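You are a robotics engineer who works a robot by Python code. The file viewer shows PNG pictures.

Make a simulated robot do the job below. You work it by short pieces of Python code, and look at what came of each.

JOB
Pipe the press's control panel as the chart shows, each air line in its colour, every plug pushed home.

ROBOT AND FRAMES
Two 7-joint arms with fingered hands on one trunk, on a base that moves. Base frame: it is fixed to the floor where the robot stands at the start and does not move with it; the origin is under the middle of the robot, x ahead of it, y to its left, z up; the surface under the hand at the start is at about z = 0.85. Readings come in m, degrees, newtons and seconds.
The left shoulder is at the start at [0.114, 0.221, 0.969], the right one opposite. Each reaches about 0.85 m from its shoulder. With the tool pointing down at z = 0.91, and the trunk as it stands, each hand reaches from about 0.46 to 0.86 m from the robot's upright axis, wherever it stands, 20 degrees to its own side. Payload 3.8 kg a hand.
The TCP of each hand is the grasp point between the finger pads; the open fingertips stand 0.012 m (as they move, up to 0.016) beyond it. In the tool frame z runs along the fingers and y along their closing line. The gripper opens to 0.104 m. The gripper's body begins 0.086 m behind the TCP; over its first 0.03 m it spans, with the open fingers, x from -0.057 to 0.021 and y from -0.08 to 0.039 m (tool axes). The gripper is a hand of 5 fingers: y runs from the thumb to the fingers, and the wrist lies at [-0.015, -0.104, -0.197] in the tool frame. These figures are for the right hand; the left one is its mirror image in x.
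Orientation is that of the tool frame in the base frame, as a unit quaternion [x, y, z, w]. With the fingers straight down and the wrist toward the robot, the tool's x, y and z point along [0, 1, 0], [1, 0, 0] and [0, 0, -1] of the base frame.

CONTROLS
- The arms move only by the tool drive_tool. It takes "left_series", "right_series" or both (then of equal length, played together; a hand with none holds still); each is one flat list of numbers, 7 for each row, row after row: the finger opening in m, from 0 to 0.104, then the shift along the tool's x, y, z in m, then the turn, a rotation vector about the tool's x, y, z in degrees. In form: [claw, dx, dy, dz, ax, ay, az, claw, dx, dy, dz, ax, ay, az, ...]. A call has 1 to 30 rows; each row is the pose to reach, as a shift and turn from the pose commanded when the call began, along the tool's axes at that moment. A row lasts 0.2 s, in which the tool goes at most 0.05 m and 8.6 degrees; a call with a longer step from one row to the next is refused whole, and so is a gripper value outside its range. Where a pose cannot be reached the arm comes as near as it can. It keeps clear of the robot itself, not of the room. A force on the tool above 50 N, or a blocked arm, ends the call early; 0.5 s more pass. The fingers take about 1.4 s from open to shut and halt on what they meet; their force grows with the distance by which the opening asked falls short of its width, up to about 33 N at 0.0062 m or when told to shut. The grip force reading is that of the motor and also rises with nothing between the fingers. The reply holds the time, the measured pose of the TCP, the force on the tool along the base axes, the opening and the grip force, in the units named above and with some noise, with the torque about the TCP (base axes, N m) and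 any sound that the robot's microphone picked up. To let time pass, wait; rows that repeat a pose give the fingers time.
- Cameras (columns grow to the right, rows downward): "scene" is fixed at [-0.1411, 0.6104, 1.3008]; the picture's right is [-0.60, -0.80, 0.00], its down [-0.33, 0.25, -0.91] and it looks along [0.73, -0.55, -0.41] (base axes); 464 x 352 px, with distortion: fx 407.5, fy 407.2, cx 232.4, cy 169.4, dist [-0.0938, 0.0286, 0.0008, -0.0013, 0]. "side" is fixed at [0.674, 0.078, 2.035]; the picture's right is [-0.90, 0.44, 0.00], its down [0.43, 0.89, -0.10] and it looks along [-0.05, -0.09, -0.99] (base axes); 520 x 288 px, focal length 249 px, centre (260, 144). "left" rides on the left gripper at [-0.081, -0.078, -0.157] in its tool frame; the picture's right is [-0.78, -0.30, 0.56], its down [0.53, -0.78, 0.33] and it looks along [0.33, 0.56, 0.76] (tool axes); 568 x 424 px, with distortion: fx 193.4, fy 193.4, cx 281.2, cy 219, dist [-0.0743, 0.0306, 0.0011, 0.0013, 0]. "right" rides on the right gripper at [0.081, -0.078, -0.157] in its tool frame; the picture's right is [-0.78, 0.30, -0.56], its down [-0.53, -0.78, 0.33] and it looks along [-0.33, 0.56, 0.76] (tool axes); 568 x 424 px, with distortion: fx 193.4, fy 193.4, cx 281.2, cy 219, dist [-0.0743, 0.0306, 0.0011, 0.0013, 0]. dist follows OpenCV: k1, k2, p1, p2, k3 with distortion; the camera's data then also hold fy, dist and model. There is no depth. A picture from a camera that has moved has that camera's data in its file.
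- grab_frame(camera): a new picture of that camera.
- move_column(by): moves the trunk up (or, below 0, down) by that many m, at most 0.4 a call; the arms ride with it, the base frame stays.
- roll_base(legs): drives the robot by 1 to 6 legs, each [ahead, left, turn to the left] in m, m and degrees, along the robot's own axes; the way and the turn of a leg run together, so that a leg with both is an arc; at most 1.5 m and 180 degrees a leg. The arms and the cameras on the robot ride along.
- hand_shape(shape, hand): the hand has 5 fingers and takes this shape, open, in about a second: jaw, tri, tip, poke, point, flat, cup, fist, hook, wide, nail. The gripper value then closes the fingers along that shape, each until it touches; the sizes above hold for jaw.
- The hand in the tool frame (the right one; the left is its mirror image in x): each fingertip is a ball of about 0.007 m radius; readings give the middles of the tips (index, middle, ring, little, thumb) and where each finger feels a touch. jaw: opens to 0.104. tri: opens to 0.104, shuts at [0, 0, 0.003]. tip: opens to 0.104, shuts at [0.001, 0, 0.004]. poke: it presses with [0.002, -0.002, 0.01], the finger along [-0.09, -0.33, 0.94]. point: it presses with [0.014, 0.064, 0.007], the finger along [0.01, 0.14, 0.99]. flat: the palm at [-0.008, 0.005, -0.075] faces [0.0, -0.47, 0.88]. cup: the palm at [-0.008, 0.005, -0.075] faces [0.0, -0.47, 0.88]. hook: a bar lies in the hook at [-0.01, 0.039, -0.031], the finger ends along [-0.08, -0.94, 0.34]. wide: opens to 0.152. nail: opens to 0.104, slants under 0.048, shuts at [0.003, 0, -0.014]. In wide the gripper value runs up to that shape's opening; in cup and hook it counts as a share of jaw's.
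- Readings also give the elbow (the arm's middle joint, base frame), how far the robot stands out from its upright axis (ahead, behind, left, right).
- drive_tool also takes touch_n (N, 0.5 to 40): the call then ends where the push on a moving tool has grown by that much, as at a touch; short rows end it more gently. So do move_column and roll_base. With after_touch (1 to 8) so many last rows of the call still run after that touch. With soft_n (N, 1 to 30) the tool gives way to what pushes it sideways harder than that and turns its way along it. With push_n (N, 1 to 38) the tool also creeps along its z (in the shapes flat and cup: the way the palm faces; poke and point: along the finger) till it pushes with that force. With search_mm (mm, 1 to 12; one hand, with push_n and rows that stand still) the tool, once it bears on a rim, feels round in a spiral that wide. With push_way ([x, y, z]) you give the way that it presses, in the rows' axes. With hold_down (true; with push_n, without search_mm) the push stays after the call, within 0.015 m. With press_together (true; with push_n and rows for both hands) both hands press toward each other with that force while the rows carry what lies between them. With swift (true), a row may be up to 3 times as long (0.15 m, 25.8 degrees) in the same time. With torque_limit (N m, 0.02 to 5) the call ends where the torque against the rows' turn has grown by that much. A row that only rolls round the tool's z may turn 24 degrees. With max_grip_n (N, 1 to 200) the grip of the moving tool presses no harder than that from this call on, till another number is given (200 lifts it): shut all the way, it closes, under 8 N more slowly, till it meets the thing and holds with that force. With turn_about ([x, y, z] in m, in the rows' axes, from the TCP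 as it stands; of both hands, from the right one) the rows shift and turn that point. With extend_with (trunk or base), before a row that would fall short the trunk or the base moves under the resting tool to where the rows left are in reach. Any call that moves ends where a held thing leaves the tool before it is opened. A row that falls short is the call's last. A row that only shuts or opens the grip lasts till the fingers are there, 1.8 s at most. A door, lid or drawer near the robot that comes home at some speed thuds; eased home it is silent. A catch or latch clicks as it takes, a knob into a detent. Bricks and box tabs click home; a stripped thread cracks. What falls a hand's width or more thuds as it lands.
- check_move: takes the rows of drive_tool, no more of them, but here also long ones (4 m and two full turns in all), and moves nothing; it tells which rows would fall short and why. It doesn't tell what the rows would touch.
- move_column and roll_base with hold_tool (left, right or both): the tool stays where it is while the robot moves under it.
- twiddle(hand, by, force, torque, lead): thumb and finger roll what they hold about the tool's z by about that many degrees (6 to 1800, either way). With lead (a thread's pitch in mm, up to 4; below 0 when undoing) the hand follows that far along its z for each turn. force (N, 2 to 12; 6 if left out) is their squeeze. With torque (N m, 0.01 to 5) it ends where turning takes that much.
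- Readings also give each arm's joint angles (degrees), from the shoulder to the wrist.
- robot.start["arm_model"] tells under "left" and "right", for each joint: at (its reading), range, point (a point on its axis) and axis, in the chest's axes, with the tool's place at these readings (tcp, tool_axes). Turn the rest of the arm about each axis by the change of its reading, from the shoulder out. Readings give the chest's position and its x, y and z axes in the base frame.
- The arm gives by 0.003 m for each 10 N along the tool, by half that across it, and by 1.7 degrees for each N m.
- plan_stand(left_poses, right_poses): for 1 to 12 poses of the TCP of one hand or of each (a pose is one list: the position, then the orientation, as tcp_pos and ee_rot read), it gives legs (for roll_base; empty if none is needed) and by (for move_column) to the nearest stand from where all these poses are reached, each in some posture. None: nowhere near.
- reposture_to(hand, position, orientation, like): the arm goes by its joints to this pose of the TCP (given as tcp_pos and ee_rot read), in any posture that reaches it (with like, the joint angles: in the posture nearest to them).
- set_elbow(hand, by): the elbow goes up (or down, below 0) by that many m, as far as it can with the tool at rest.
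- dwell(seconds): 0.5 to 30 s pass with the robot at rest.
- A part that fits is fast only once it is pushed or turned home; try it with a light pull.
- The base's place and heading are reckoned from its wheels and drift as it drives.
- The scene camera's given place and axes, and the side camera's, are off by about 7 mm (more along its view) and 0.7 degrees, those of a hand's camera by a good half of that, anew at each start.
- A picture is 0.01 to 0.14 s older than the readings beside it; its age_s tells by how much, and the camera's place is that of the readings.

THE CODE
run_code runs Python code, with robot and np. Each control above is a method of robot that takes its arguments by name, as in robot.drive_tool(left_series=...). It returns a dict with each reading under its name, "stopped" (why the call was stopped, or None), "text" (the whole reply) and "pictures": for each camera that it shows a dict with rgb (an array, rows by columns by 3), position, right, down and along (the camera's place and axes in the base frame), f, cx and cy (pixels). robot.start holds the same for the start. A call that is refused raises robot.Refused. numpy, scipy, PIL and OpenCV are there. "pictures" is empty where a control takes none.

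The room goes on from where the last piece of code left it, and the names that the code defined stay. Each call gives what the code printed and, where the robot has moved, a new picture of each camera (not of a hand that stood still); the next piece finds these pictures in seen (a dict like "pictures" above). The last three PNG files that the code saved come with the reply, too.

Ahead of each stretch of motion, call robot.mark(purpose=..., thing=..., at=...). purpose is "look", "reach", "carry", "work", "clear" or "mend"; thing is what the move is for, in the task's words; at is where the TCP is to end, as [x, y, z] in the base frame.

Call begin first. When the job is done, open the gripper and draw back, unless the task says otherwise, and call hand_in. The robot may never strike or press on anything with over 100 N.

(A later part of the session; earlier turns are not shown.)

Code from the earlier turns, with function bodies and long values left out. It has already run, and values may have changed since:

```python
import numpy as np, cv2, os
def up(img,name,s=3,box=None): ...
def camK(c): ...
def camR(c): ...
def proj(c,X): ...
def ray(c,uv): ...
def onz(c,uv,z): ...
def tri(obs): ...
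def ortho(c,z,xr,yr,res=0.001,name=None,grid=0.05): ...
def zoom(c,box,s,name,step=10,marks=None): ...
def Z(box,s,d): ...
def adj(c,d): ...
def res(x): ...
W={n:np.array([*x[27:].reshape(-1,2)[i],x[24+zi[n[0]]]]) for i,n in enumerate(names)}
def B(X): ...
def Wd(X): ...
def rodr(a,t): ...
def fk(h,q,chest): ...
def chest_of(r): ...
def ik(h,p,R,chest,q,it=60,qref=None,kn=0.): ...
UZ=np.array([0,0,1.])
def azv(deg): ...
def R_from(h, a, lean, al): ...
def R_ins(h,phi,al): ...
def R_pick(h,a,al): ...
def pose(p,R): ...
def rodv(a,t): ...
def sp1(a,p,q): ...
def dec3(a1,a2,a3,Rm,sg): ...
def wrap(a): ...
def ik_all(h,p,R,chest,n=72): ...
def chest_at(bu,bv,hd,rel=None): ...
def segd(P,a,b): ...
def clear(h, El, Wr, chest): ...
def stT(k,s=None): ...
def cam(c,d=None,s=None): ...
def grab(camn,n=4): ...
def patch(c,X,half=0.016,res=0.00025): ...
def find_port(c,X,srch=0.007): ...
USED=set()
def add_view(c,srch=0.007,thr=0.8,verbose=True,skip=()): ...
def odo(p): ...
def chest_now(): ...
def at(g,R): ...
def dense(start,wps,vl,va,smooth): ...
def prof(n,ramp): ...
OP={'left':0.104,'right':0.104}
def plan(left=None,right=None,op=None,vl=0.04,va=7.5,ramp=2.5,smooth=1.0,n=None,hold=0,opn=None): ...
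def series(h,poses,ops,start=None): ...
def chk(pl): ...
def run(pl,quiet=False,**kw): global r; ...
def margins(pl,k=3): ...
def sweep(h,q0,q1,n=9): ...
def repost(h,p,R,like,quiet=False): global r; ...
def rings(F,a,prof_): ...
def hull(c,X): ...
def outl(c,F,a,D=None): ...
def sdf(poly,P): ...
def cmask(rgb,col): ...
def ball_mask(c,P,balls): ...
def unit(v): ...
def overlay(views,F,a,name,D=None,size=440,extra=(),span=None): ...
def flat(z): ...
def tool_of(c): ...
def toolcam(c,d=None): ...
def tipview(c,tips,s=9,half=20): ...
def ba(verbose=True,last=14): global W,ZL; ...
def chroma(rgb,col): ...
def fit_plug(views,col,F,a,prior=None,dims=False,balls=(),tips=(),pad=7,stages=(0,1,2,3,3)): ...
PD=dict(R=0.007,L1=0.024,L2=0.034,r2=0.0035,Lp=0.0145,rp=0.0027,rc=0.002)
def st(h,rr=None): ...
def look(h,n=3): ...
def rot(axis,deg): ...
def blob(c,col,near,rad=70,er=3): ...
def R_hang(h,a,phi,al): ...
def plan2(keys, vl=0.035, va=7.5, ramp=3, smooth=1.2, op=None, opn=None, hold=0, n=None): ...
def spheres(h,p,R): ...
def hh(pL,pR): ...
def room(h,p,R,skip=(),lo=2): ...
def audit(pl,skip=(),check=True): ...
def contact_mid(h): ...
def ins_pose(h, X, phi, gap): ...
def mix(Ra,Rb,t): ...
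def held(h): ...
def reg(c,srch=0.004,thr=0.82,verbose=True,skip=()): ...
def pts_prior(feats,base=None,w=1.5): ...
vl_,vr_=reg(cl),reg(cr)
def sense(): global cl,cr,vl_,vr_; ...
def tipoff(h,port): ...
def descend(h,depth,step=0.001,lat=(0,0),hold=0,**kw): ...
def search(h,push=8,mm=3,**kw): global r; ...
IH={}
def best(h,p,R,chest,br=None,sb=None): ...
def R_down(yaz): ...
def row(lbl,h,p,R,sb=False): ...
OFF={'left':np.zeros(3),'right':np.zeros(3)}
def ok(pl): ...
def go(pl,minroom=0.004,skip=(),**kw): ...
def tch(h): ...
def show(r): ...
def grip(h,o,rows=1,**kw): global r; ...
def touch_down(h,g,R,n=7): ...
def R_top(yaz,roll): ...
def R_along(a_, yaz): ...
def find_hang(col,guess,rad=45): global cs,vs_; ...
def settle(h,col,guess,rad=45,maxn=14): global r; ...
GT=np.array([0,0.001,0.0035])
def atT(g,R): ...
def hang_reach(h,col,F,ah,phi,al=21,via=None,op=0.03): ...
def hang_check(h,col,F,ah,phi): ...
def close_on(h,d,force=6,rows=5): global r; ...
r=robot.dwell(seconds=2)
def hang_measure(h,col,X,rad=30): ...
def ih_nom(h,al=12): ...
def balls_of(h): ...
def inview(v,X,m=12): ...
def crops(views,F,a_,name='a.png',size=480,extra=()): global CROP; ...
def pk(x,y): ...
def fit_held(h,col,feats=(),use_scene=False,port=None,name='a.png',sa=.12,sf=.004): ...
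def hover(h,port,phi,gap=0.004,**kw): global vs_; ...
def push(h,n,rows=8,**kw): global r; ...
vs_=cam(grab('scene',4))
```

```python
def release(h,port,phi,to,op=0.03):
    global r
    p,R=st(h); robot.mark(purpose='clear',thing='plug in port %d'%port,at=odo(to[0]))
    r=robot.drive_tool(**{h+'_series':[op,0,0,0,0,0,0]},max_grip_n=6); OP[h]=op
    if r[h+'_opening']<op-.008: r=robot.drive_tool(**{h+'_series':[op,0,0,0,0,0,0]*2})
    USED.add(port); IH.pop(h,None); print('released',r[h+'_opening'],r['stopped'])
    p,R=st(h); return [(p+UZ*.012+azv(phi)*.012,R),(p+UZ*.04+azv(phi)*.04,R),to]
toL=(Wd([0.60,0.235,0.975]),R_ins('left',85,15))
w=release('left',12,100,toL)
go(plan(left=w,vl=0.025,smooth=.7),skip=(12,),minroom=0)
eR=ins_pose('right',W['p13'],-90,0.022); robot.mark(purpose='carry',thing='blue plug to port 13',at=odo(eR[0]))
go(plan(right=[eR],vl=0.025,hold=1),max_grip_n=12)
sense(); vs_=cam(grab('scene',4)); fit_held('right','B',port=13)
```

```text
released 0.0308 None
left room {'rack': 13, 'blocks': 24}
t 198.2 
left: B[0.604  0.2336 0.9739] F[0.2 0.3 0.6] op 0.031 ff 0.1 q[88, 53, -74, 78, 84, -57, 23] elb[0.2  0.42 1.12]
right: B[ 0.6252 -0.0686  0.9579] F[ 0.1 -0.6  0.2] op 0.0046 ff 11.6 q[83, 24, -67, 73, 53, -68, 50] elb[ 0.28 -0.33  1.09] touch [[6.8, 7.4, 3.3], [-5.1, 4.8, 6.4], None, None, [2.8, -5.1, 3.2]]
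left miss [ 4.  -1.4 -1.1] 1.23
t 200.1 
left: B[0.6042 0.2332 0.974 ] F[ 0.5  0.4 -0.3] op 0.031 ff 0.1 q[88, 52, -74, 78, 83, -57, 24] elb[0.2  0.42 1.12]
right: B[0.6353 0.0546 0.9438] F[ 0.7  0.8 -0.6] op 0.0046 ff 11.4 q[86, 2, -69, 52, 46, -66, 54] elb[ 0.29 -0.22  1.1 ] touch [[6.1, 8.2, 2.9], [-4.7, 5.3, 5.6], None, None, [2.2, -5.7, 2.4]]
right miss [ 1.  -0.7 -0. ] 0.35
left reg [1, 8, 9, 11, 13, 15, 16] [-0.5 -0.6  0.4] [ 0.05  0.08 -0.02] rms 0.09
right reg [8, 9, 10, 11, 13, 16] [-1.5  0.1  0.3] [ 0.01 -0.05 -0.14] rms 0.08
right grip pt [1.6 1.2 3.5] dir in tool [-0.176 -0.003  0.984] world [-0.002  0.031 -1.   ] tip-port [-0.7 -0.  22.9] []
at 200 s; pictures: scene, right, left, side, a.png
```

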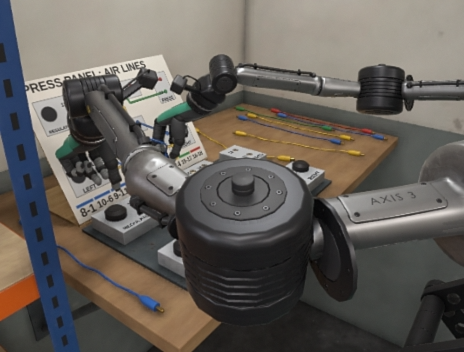

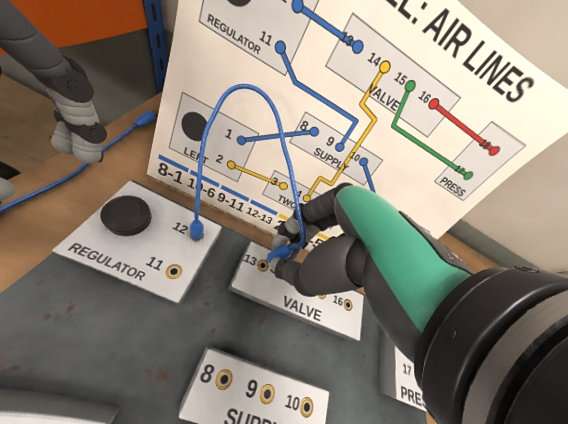

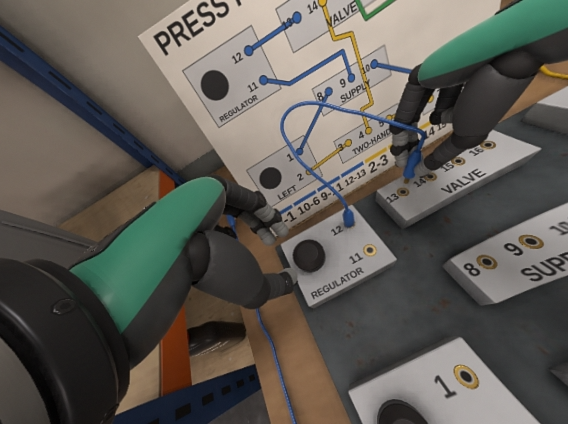

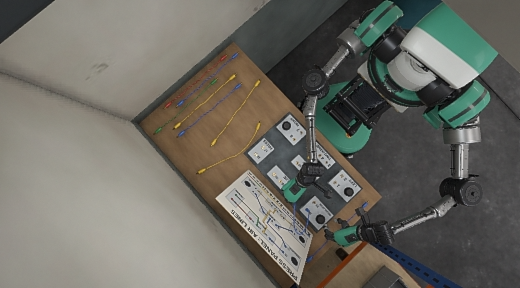

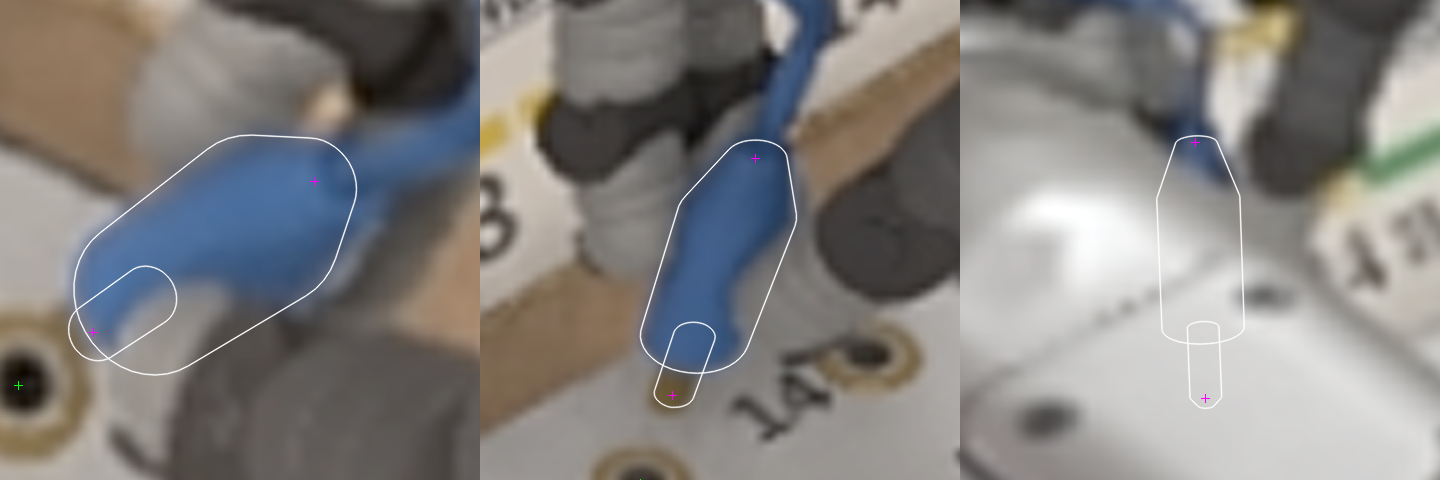

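```python
fit_held('right','B',feats=[(-.034,342,177),(-.034,768,148),(.0135,668,396)],port=13,name='b.png')
hover('right',13,-90)
fit_held('right','B',port=13,sa=.02,sf=.002)
```

```text
right grip pt [1.1 1.4 2.6] dir in tool [-0.113 -0.022  0.993] world [-0.021  0.094 -0.995] tip-port [-1.1  1.3 23.9] [[-0.1, 0.4], [-0.3, -0.3], [0.1, 0.1]]
t 201.2 
left: B[0.6023 0.2332 0.9747] F[ 0.4 -0.2  0.3] op 0.031 ff 0.0 q[88, 52, -74, 78, 83, -57, 24] elb[0.2  0.42 1.12]
right: B[0.634  0.055  0.9235] F[-0.8 -0.4  0.1] op 0.0046 ff 12.2 q[86, -2, -72, 49, 43, -66, 54] elb[ 0.29 -0.2   1.1 ] touch [[5.3, 7.9, 2.8], [-5.3, 5.3, 5.4], None, None, [1.8, -4.5, 3.4]]
left reg [1, 8, 9, 11, 16] [-0.6 -0.6  0.5] [ 0.04  0.06 -0.03] rms 0.11
right reg [8, 9, 10, 11, 16] [ 0.1  0.7 -0.4] [ 0. -0. -0.] rms 0.12
tip-port [0.2 1.6 4.3]
right grip pt [1.1 1.1 2.8] dir in tool [-0.113 -0.023  0.993] world [-0.001 -0.003 -1.   ] tip-port [-0.1  1.6  4.1] []
at 201 s; pictures: scene, right, side, b.png, a.png
```

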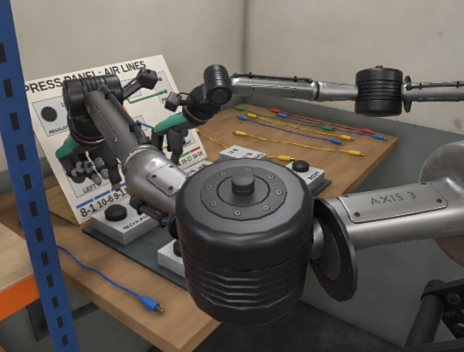

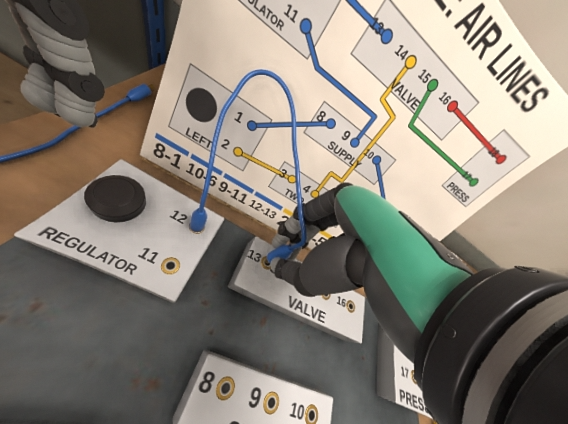

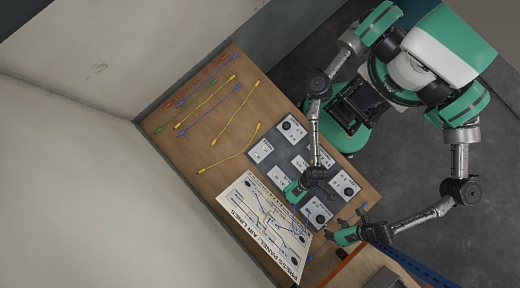

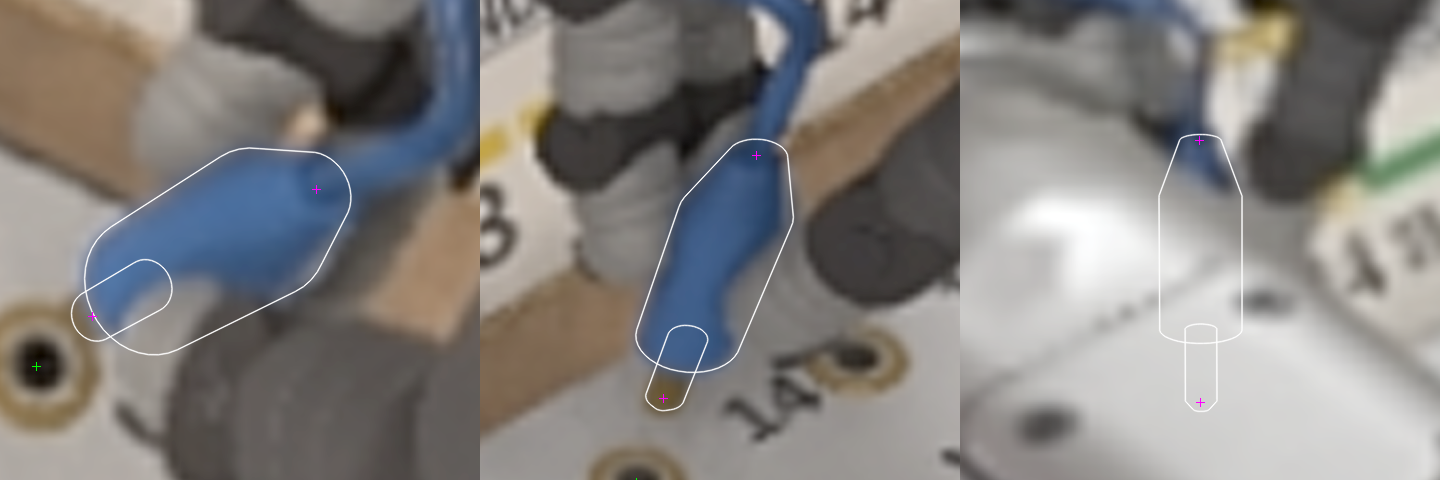

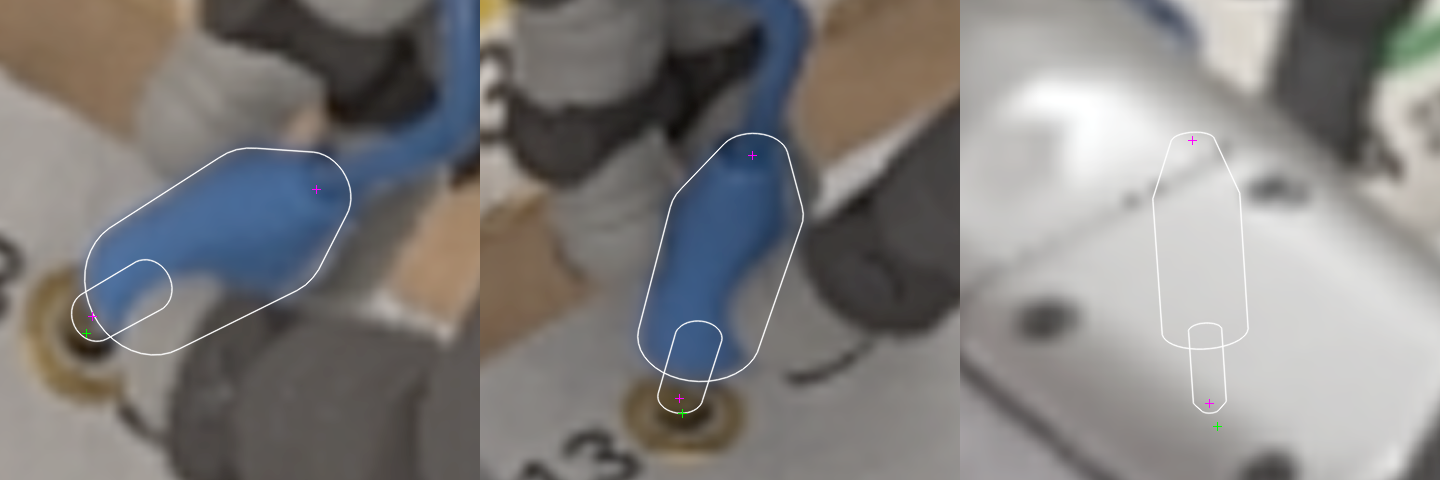

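```python
def enter(h,port):
    o=tipoff(h,port); p,R=st(h); d=-Wd([o[0],o[1],0])*1e-3; dep=(o[2]+9.5)*1e-3
    ps=[(p+d,R),(p+d-UZ*.0005,R)]+[(p+d-UZ*z,R) for z in np.arange(.0015,dep,.0013)]
    run(({h:ps},{h:[OP[h]]*len(ps)}),quiet=True,touch_n=6); o=tipoff(h,port); print('entered',o.round(1),B(r[h+'_force']).round(1),'stopped' if r['stopped'] else '',r[h+'_opening'],tch(h)); return o[2]<-3.5
def seat(h,port,n=17,g=20,rows=9):
    push(h,n,rows,max_grip_n=g); o=tipoff(h,port); print('depth',o.round(1)); return 'snap' in r['text']
def tug(h,port):
    global r
    f=r[h+'_force'][2]; p,R=st(h); up_=max(0,f-1)/1400
    ps=[(p+UZ*up_*t,R) for t in (.35,.7,1)]
    run(({h:ps},{h:[OP[h]]*3}),quiet=True,max_grip_n=14)
    for i in range(3):
        f=r[h+'_force'][2]
        if f<-2.3: break
        p,R=st(h); ps=[(p+UZ*min(.004,(f+3.5)/1400)*t,R) for t in (.5,1,1,1)]; run(({h:ps},{h:[OP[h]]*4}),quiet=True)
    print('tug',B(r[h+'_force']).round(1),tipoff(h,port).round(1),r[h+'_opening'],[l for l in r['text'].split('\n') if 'heard' in l])
    return r[h+'_force'][2]<-2 and tipoff(h,port)[2]<-12
if enter('right',13):
    if seat('right',13): print(tug('right',13))
sense(); vs_=cam(grab('scene',4)); crops([vl_,vr_,vs_],*held('right'),extra=[W['p13']])
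```

```text
entered [ 1.4  0.1 -7.3] [-0.6 -0.3  3.6]  0.005 [[6.6, 5.9, 2.8], [-5.1, 4.8, 6.9], None, None, [0.8, -4.9, 3.5]]
t 206.5 
left: B[0.5989 0.2313 0.9771] F[ 0.4  0.5 -0.1] op 0.031 ff 0.1 q[89, 53, -75, 78, 84, -56, 24] elb[0.19 0.42 1.12]
right: B[0.6355 0.0563 0.9088] F[-5.3 -3.  15.1] op 0.0029 ff 19.9 q[84, -1, -74, 48, 43, -63, 55] elb[ 0.29 -0.21  1.1 ] touch [[9.0, 8.9, 3.3], [-5.8, 3.8, 5.4], None, None, [0.9, -1.9, 2.4]]
depth [  0.6   0.5 -11.4]
left reg [1, 8, 9, 11] [ 0.6 -0.3  0.8] [ 0.01  0.01 -0.04] rms 0.09
right reg [8, 9, 11, 16] [-0.8  1.5  0.7] [ 0.03 -0.01 -0.09] rms 0.1
at 207 s; pictures: scene, right, side, a.png
```

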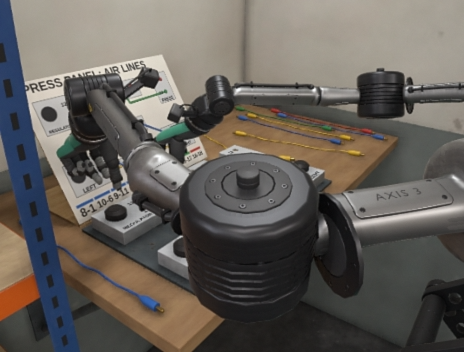

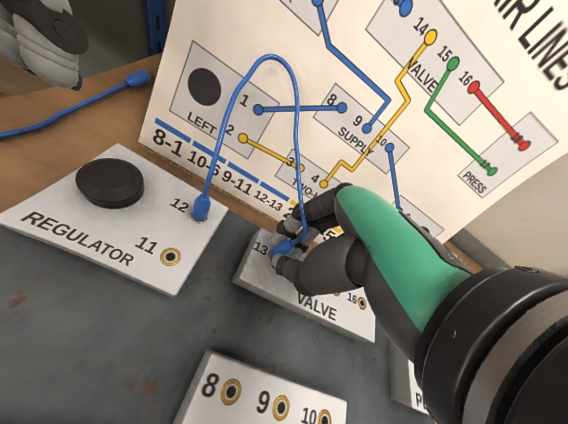

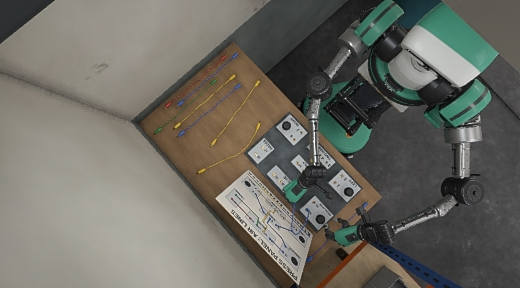

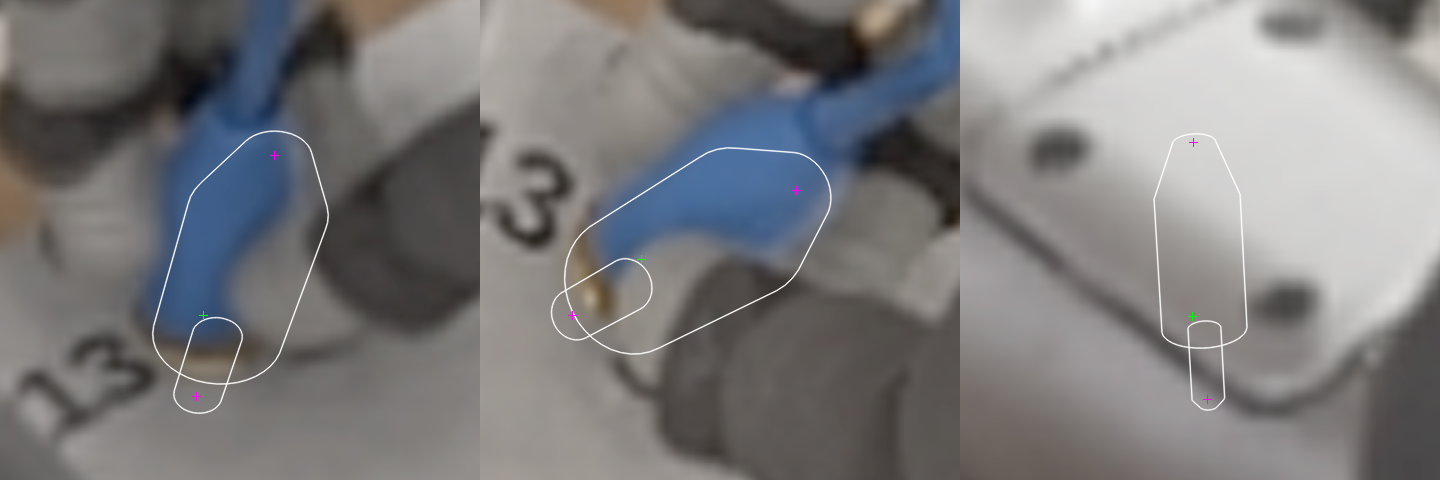

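```python
def plug_state(port,col,h=None,views=None,name='a.png',d0=-0.010):
    P0=W['p%d'%port]; vs=views or [v for v in (vl_,vr_) if inview(v,P0)]
    bl=sum([balls_of(x) for x in ('left','right')],[])
    F,a_=fit_plug(vs,col,P0+UZ*(PD['Lp']+d0),-UZ,balls=bl,stages=(0,1,2,3,3),pad=5,prior=lambda F_,aa:np.r_[(F_+aa*((F_[2]-P0[2])/-aa[2])-P0)[:2]/.0007,(aa+UZ)/.15])
    print('port',port,'face over ring %.1f mm'%((F[2]-P0[2])*1e3),'lean',np.degrees(B(-a_)[:2]).round(1)); crops(vs,F,a_,name); return F,a_
plug_state(12,'B',name='b.png',d0=-.0145); plug_state(13,'B'); print(r['right_fingertips'],r['right_wrist_torque'])
```

```text
port 12 face over ring 0.6 mm lean [-0.2  1.4]
port 13 face over ring 4.3 mm lean [2.3 1.7]
[[0.0117, 0.0102, 0.0044], [-0.009, 0.0031, 0.0023], [-0.0251, -0.0036, -0.0656], [-0.0368, -0.0057, -0.072], [0.0001, -0.0068, 0.0023]] [0.0, -0.02, 0.04]
at 207 s; pictures: b.png, a.png
```

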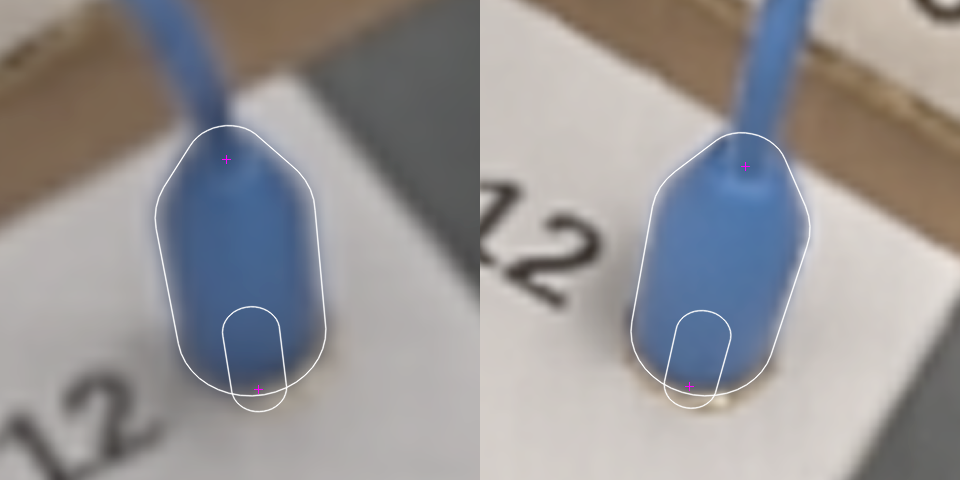

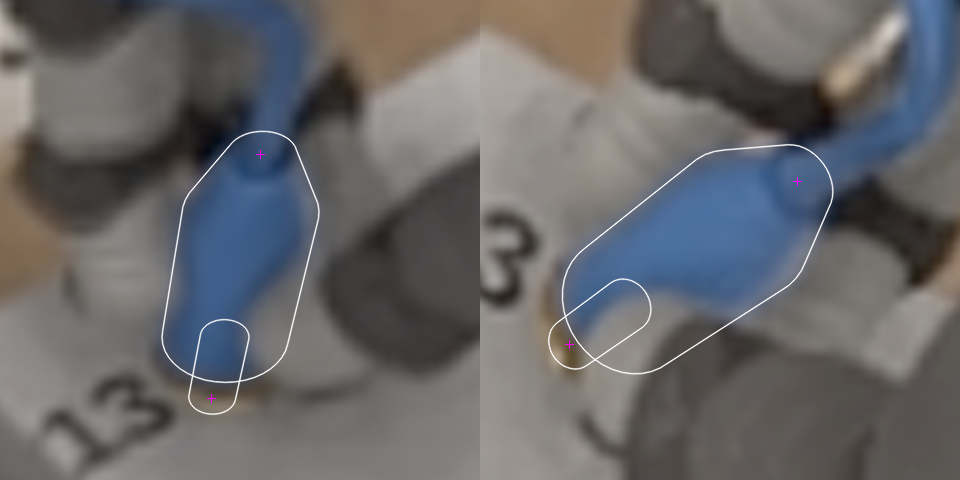

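```python
def push(h,n,rows=8,lat=(0,0),**kw):
    global r
    p,R=st(h); t=R.T@Wd([lat[0],lat[1],0])*1e-3; s=[]
    for i in range(rows): s+=[OP[h],*map(float,t*min(1,(i+1)/2)),0,0,0]
    r=robot.drive_tool(**{h+'_series':s},push_n=n,push_way=[float(x) for x in R.T@(-UZ)],**kw); show(r)
push('right',19,6,lat=(-2.5,-1.5)); print(tipoff('right',13),r['right_fingertips'])
sense(); plug_state(13,'B');
```

```text
t 208.5 
left: B[0.6    0.2331 0.9762] F[-0.8 -0.4 -1.1] op 0.031 ff 0.0 q[89, 53, -75, 78, 84, -56, 24] elb[0.19 0.42 1.12]
right: B[0.6279 0.0568 0.8976] F[-3.2 -1.3 16. ] op 0.0042 ff 19.4 q[84, 0, -75, 50, 42, -63, 56] elb[ 0.29 -0.21  1.09] touch [[7.0, 11.3, 4.4], [-4.0, 4.7, -1.1], None, None, [1.5, -0.7, 1.0]]
EXTRA ['heard: snap']
[ -6.7913   1.2653 -22.5488] [[0.0096, 0.0142, 0.0059], [-0.0098, -0.0013, -0.0012], [-0.0251, -0.0036, -0.0656], [-0.0368, -0.0057, -0.072], [0.0015, -0.0047, 0.0009]]
left reg [1, 8, 9, 11] [-0.9  0.5  0.6] [-0.02  0.   -0.03] rms 0.08
right reg [8, 9, 11] [-0.3 -0.2 -0. ] [ 0.01 -0.01 -0.03] rms 0.03
port 13 face over ring 1.8 mm lean [1.4 0.3]
at 209 s; pictures: scene, right, side, a.png
```

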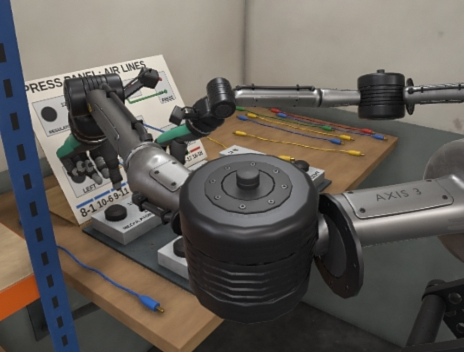

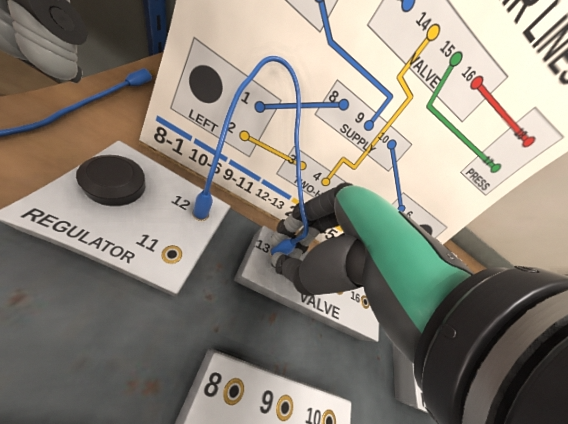

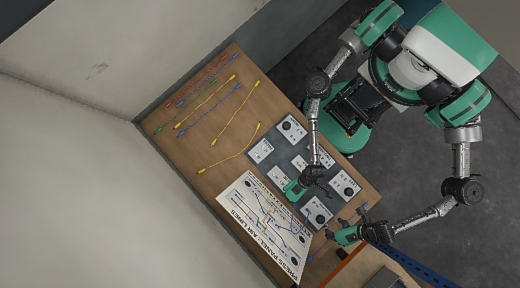

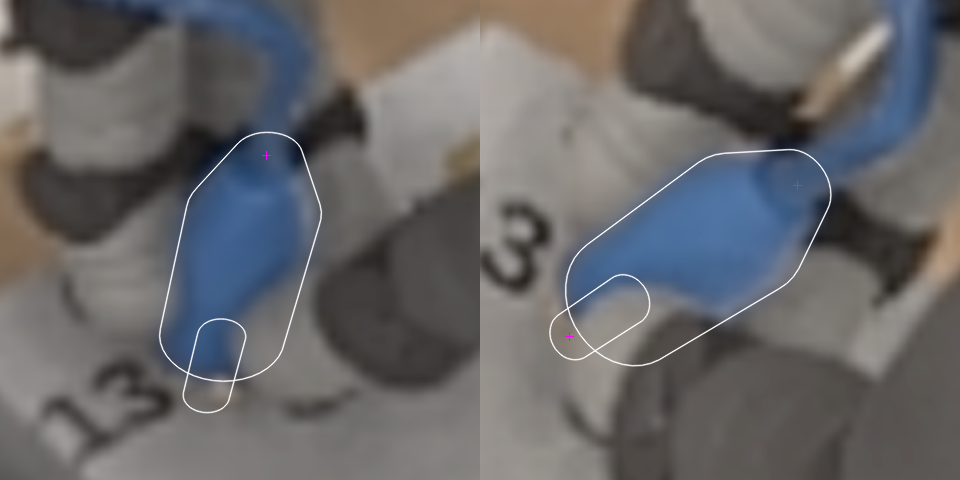

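```python
z0=st('right')[0][2]; tug('right',13); print('rise',st('right')[0][2]-z0)
sense(); plug_state(13,'B',name='b.png',d0=-.014)
toR=(Wd([0.57,-0.07,1.02]),R_ins('right',-90,12))
w=release('right',13,-90,toR)
go(plan(right=w,vl=0.025,smooth=.7),skip=(13,),minroom=0)
sense(); plug_state(13,'B',d0=-.014);
```

```text
tug [-5.6  0.5 -3. ] [ -3.4  -0.9 -17.6] 0.0035 []
rise 0.0021999999999999797
left reg [1, 8, 9, 11] [-0.3 -0.2  0.8] [-0.01  0.01 -0.04] rms 0.09
right reg [8, 9, 11, 16] [-1.7  0.7  0.4] [ 0.   -0.01 -0.02] rms 0.08
port 13 face over ring 1.8 mm lean [ 2.6 -1.2]
released 0.0317 None
right room {'blocks': 18}
t 215.4 
left: B[0.6037 0.2324 0.9747] F[-0.2  0.6  0.4] op 0.031 ff 0.1 q[89, 53, -75, 78, 84, -56, 24] elb[0.19 0.42 1.13]
right: B[ 0.5709 -0.0718  1.0207] F[ 0.4  0.2 -0.5] op 0.0316 ff 0.1 q[85, 30, -63, 89, 54, -79, 57] elb[ 0.26 -0.36  1.1 ]
right miss [ 0.9 -1.8  0.7] 0.6
left reg [1, 8, 9, 11, 14, 15, 16] [-0.3 -0.1  0.8] [ 0.01  0.01 -0.07] rms 0.08
right reg [1, 3, 4, 5, 6, 8, 9, 10, 11, 14, 15, 16] [ 0.3 -0.2  0.1] [ 0.01 -0.01 -0.01] rms 0.06
port 13 face over ring 0.1 mm lean [1.  1.2]
at 215 s; pictures: scene, right, side, b.png, a.png
```

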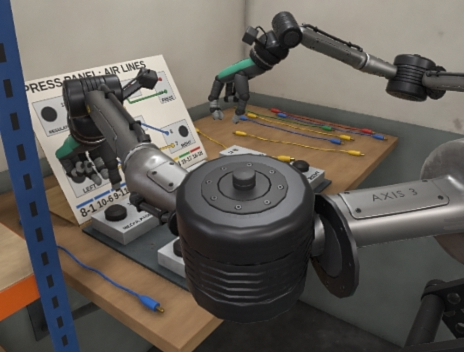

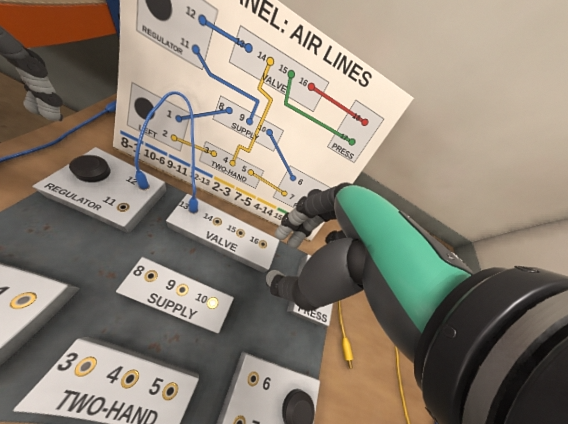

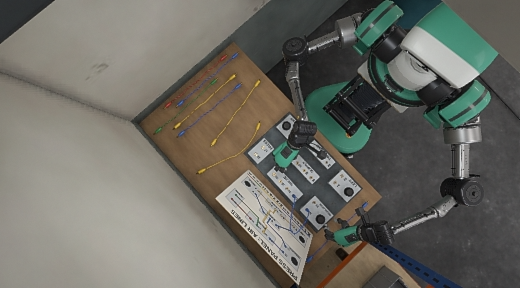

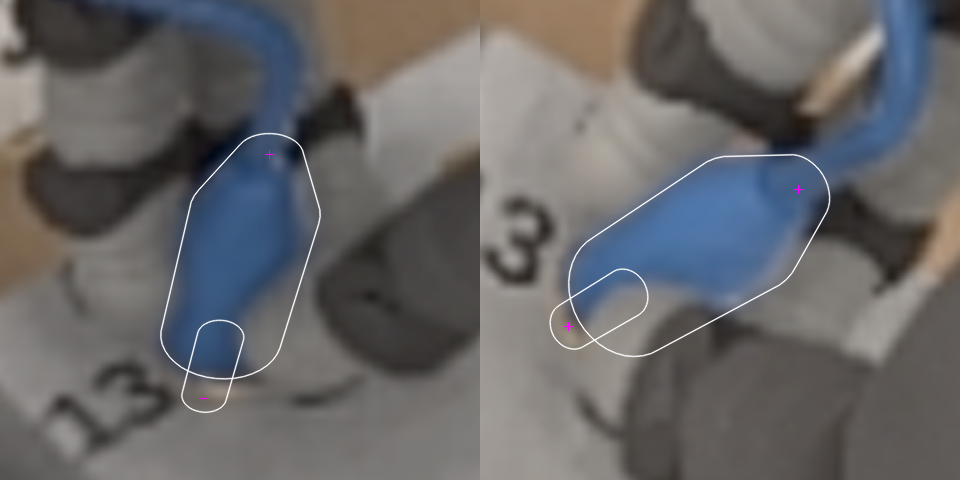

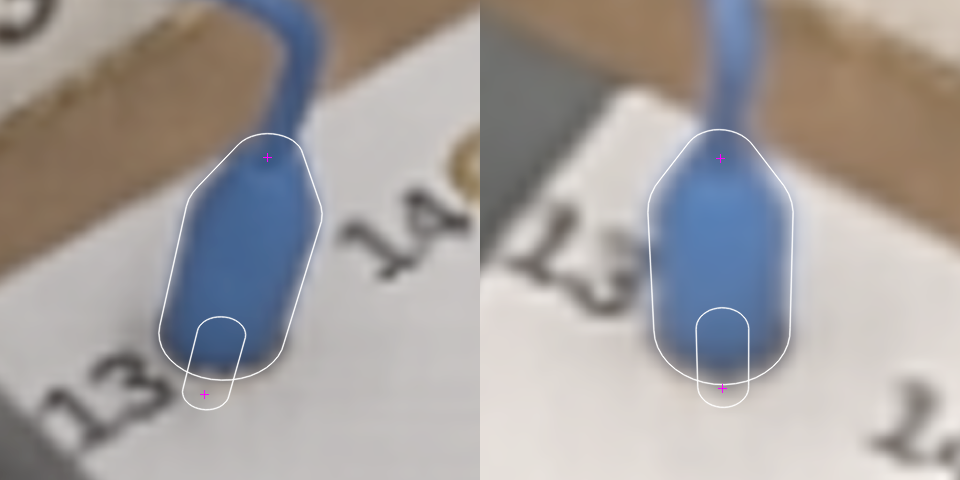

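```python
ZP=0.858
def GNh(h): return np.array([0.0027*(1 if h=='right' else -1),-0.0005,-0.0145])
def shape(h,s):
    global r
    r=robot.hand_shape(shape=s,hand=h); OP[h]=.104
def fetch_fit(h,col,F,a_,name='a.png'):
    global vf
    c=look(h); vf=cam(c)
    F,a_=fit_plug([vf],col,F,a_,balls=balls_of(h)[:2],prior=flat(ZP),pad=9); p,R=st(h)
    print('plug',B(F),'az',np.degrees(np.arctan2(B(a_)[1],B(a_)[0])).round(1),'in tool',((R.T@(F-a_*.013-p)-GNh(h))*1e3).round(1))
    overlay([vf],F,a_,name,span=50,size=600,extra=[p+R@GNh(h)]); return F,a_
def near_guess(n):
    a_=unit((W['t'+n]-W['m'+n])*[1,1,0]); F=W['m'+n]+a_*.015; F[2]=ZP; return F,a_
F,a=near_guess('B3n'); Rf=R_along(a,-90); g=F-a*.013
robot.mark(purpose='reach',thing='blue air line (9-11), near plug',at=odo(g))
shape('right','nail')
pR,RR=st('right'); pL,RL=st('left'); pre=g+UZ*.035-Rf@GNh('right')
waitL=atT(Wd([0.47,-0.06,1.06]),R_ins('left',80,21))
pl=plan2([{'right':(Wd([0.46,-0.40,1.03]),mix(RR,Rf,.6)),'left':(Wd([0.50,0.14,1.05]),mix(RL,waitL[1],.5))},{'right':(pre+UZ*.04+Wd([0,.02,0]),Rf),'left':waitL},{'right':(pre,Rf),'left':waitL}],vl=0.04,op={'right':0.025,'left':0.03},opn=6,hold=1)
go(pl,max_grip_n=5)
F,a=fetch_fit('right','B',F,a)
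```

```text
right room {'wall': 18, 'bench': 28}
left room {'rack': 12}
t 221.0 
left: B[ 0.4682 -0.0599  1.064 ] F[ 0.3  0.1 -0.1] op 0.031 ff 0.1 q[98, 33, -76, 105, 69, -70, 71] elb[0.26 0.33 1.16]
right: B[ 0.3758 -0.625   0.8802] F[-0.2  0.1 -0.1] op 0.0257 ff 0.1 q[60, 88, -63, 95, 51, -86, 103] elb[ 0.04 -0.53  1.14]
right miss [0.4 0.6 1.7] 0.42
left miss [-1.1 -1.3  0.8] 0.14
plug [ 0.363  -0.6252  0.858 ] az 178.9 in tool [-4.1  1.5 36.2]
at 221 s; pictures: scene, right, left, side, a.png
```

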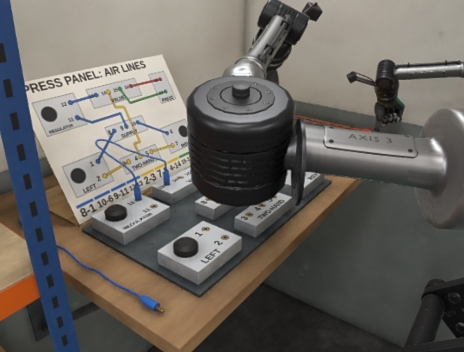

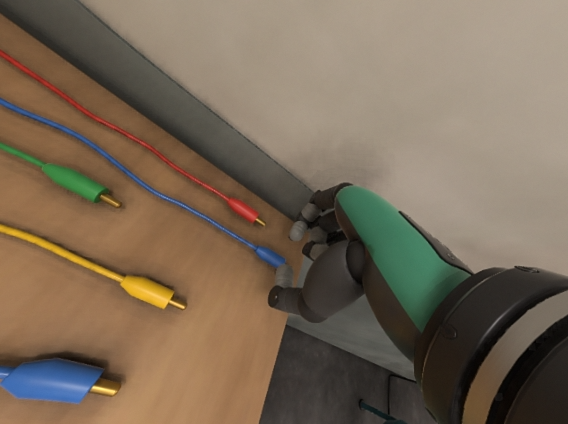

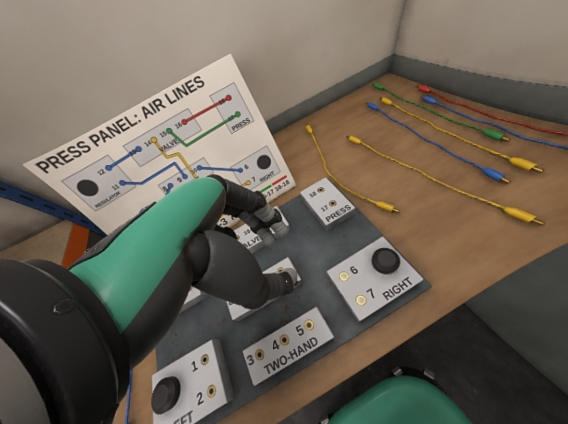

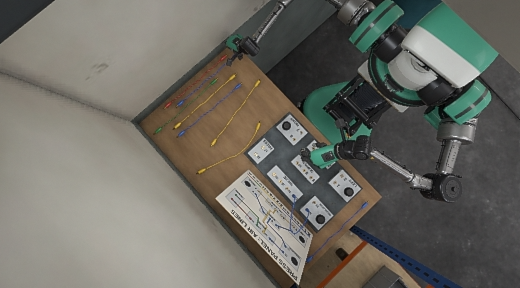

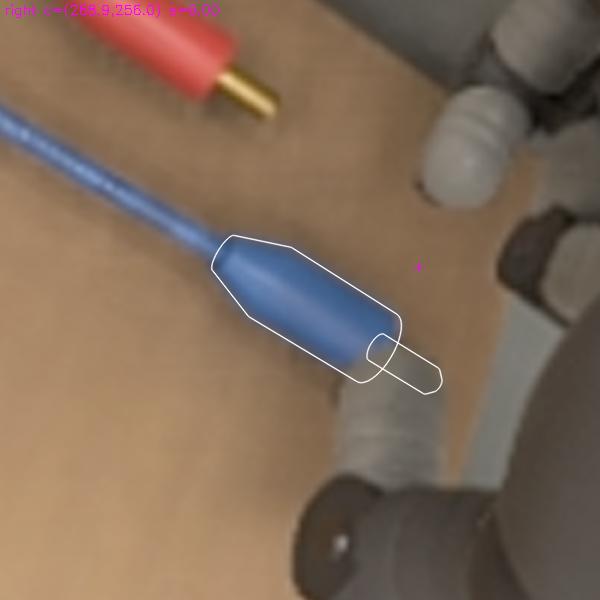

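```python
NEAR={}
for n in ('Rn','Gn','Y3n'):
    Fn,an=fit_plug([vf],n[0],*near_guess(n),prior=flat(ZP),pad=9); NEAR[n]=(Fn,an); print(n,B(Fn),B(an))
print('wall foot',B(onz(vf,[(100,87),(200,154),(290,217)],0.851)))
def fetch_grip(h,F,a_,yaz,s=.013):
    global r
    Rf=R_along(a_,yaz); g=F-a_*s; p,_=st(h); tg=g-Rf@GNh(h)
    n=max(2,int(np.ceil((p[2]-tg[2]-.005)/.012))); ps=[(p+(tg+UZ*.005-p)*(i+1)/n,Rf) for i in range(n)]+[(tg+UZ*.005,Rf)]
    run(({h:ps},{h:[0.024]*len(ps)}),quiet=True)
    p,R=st(h); d=(tg-p)*[1,1,0]; ps=[(p+d-UZ*.0012*i,R) for i in range(1,10)]
    run(({h:ps},{h:[0.024]*len(ps)}),quiet=True,touch_n=2.5); p,R=st(h); print('touch' if r['stopped'] else 'NO TOUCH',((R.T@(g-p)-GNh(h))*1e3).round(1),B(r[h+'_force']).round(1))
    r=robot.drive_tool(**{h+'_series':[0.024,0,0,0,0,0,0]*2+[0.,0,0,0,0,0,0]*5},max_grip_n=5,push_n=3); OP[h]=0.; show(r)
    p,R=st(h); ps=[(p+UZ*z,R) for z in (.005,.013,.021,.029,.035)]
    run(({h:ps},{h:[0.]*len(ps)}),quiet=True); show(r)
    return r[h+'_opening']>.004 and not r['stopped']
print(fetch_grip('right',F,a,-90)); zoom(look('right'),(240,200,340,300),7,'a.png');
```

```text
Rn [ 0.4124 -0.6559  0.858 ] [-0.9999  0.0154  0.0001]
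Gn [ 0.5286 -0.5973  0.8579] [-1.      0.0088  0.0012]
Y3n [ 0.4452 -0.5526  0.858 ] [-1.      0.0025  0.0006]
wall foot [[ 0.5984 -0.6862  0.851 ]
 [ 0.4972 -0.6895  0.851 ]
 [ 0.3689 -0.6901  0.851 ]]
touch [-0.6 -1.3 -1.2] [ 0.2 -1.1  2.6]
t 226.5 
left: B[ 0.4659 -0.0589  1.064 ] F[-1.1 -0.3 -0.3] op 0.031 ff 0.0 q[98, 33, -76, 105, 69, -70, 71] elb[0.26 0.33 1.16]
right: B[ 0.3738 -0.6273  0.8419] F[-0.6 -0.5  3.1] op 0.01 ff 5.0 q[56, 86, -65, 93, 49, -82, 106] elb[ 0.05 -0.53  1.14] touch [[5.5, 10.6, -10.5], None, None, None, [2.8, -8.0, -15.0]]
t 227.8 
left: B[ 0.4662 -0.0592  1.064 ] F[ 0.1 -0.3 -0.2] op 0.031 ff 0.0 q[98, 33, -76, 105, 69, -70, 71] elb[0.26 0.33 1.16]
right: B[ 0.373  -0.6277  0.8762] F[ 0.5 -0.5  0.7] op 0.0096 ff 5.3 q[58, 88, -63, 95, 51, -86, 104] elb[ 0.04 -0.53  1.14] touch [[4.4, 5.6, -14.3], None, None, None, [3.6, -8.0, -14.6]]
True
at 228 s; pictures: scene, right, side, a.png
```

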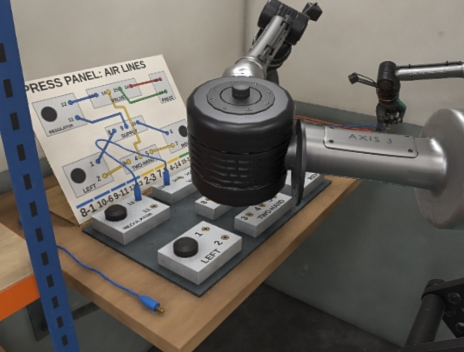

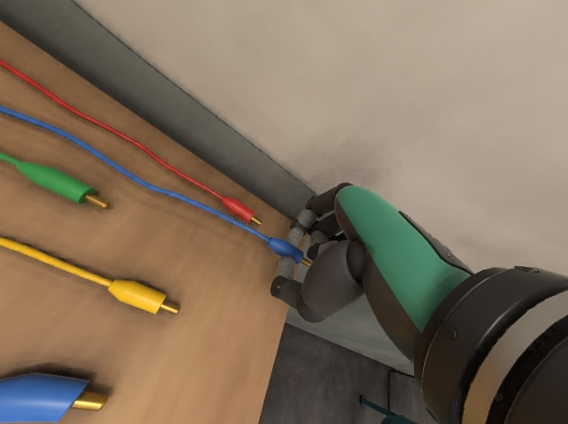

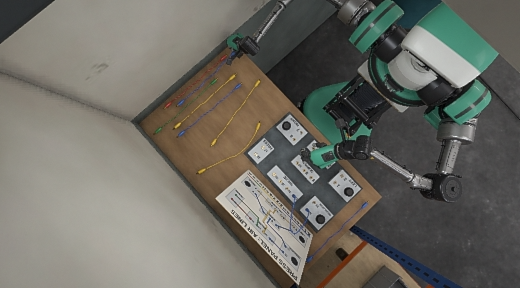

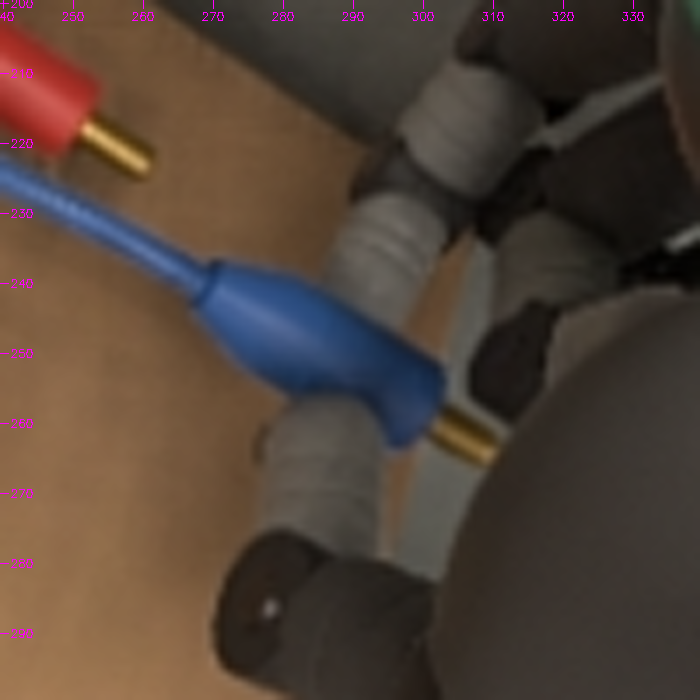

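```python
names=['plan','plan2','go','run','settle','hang_measure','hang_reach','hang_check','close_on','fit_held','held','hover','enter','push','seat','tug','release','fetch_fit','fetch_grip','R_top','R_ins','R_down','R_along','R_hang','ins_pose','ih_nom','find_hang','sense','plug_state','near_guess','shape','grip','descend','atT','GNh','st','repost','best','audit','crops','overlay','fit_plug','tipoff','show','zoom','up']
print(GT, IH, OP, OFF)
for n in ('scene','side','right'):
    c=robot.grab_frame(camera=n)['pictures'][n]; up(c['rgb'],n+'.png',2)
```

```text
[0.     0.001  0.0035] {} {'left': 0.03, 'right': 0.0} {'left': array([-0.003 , -0.0001,  0.0004]), 'right': array([-0.0007,  0.0002, -0.0007])}
at 228 s; pictures: scene.png, side.png, right.png
```

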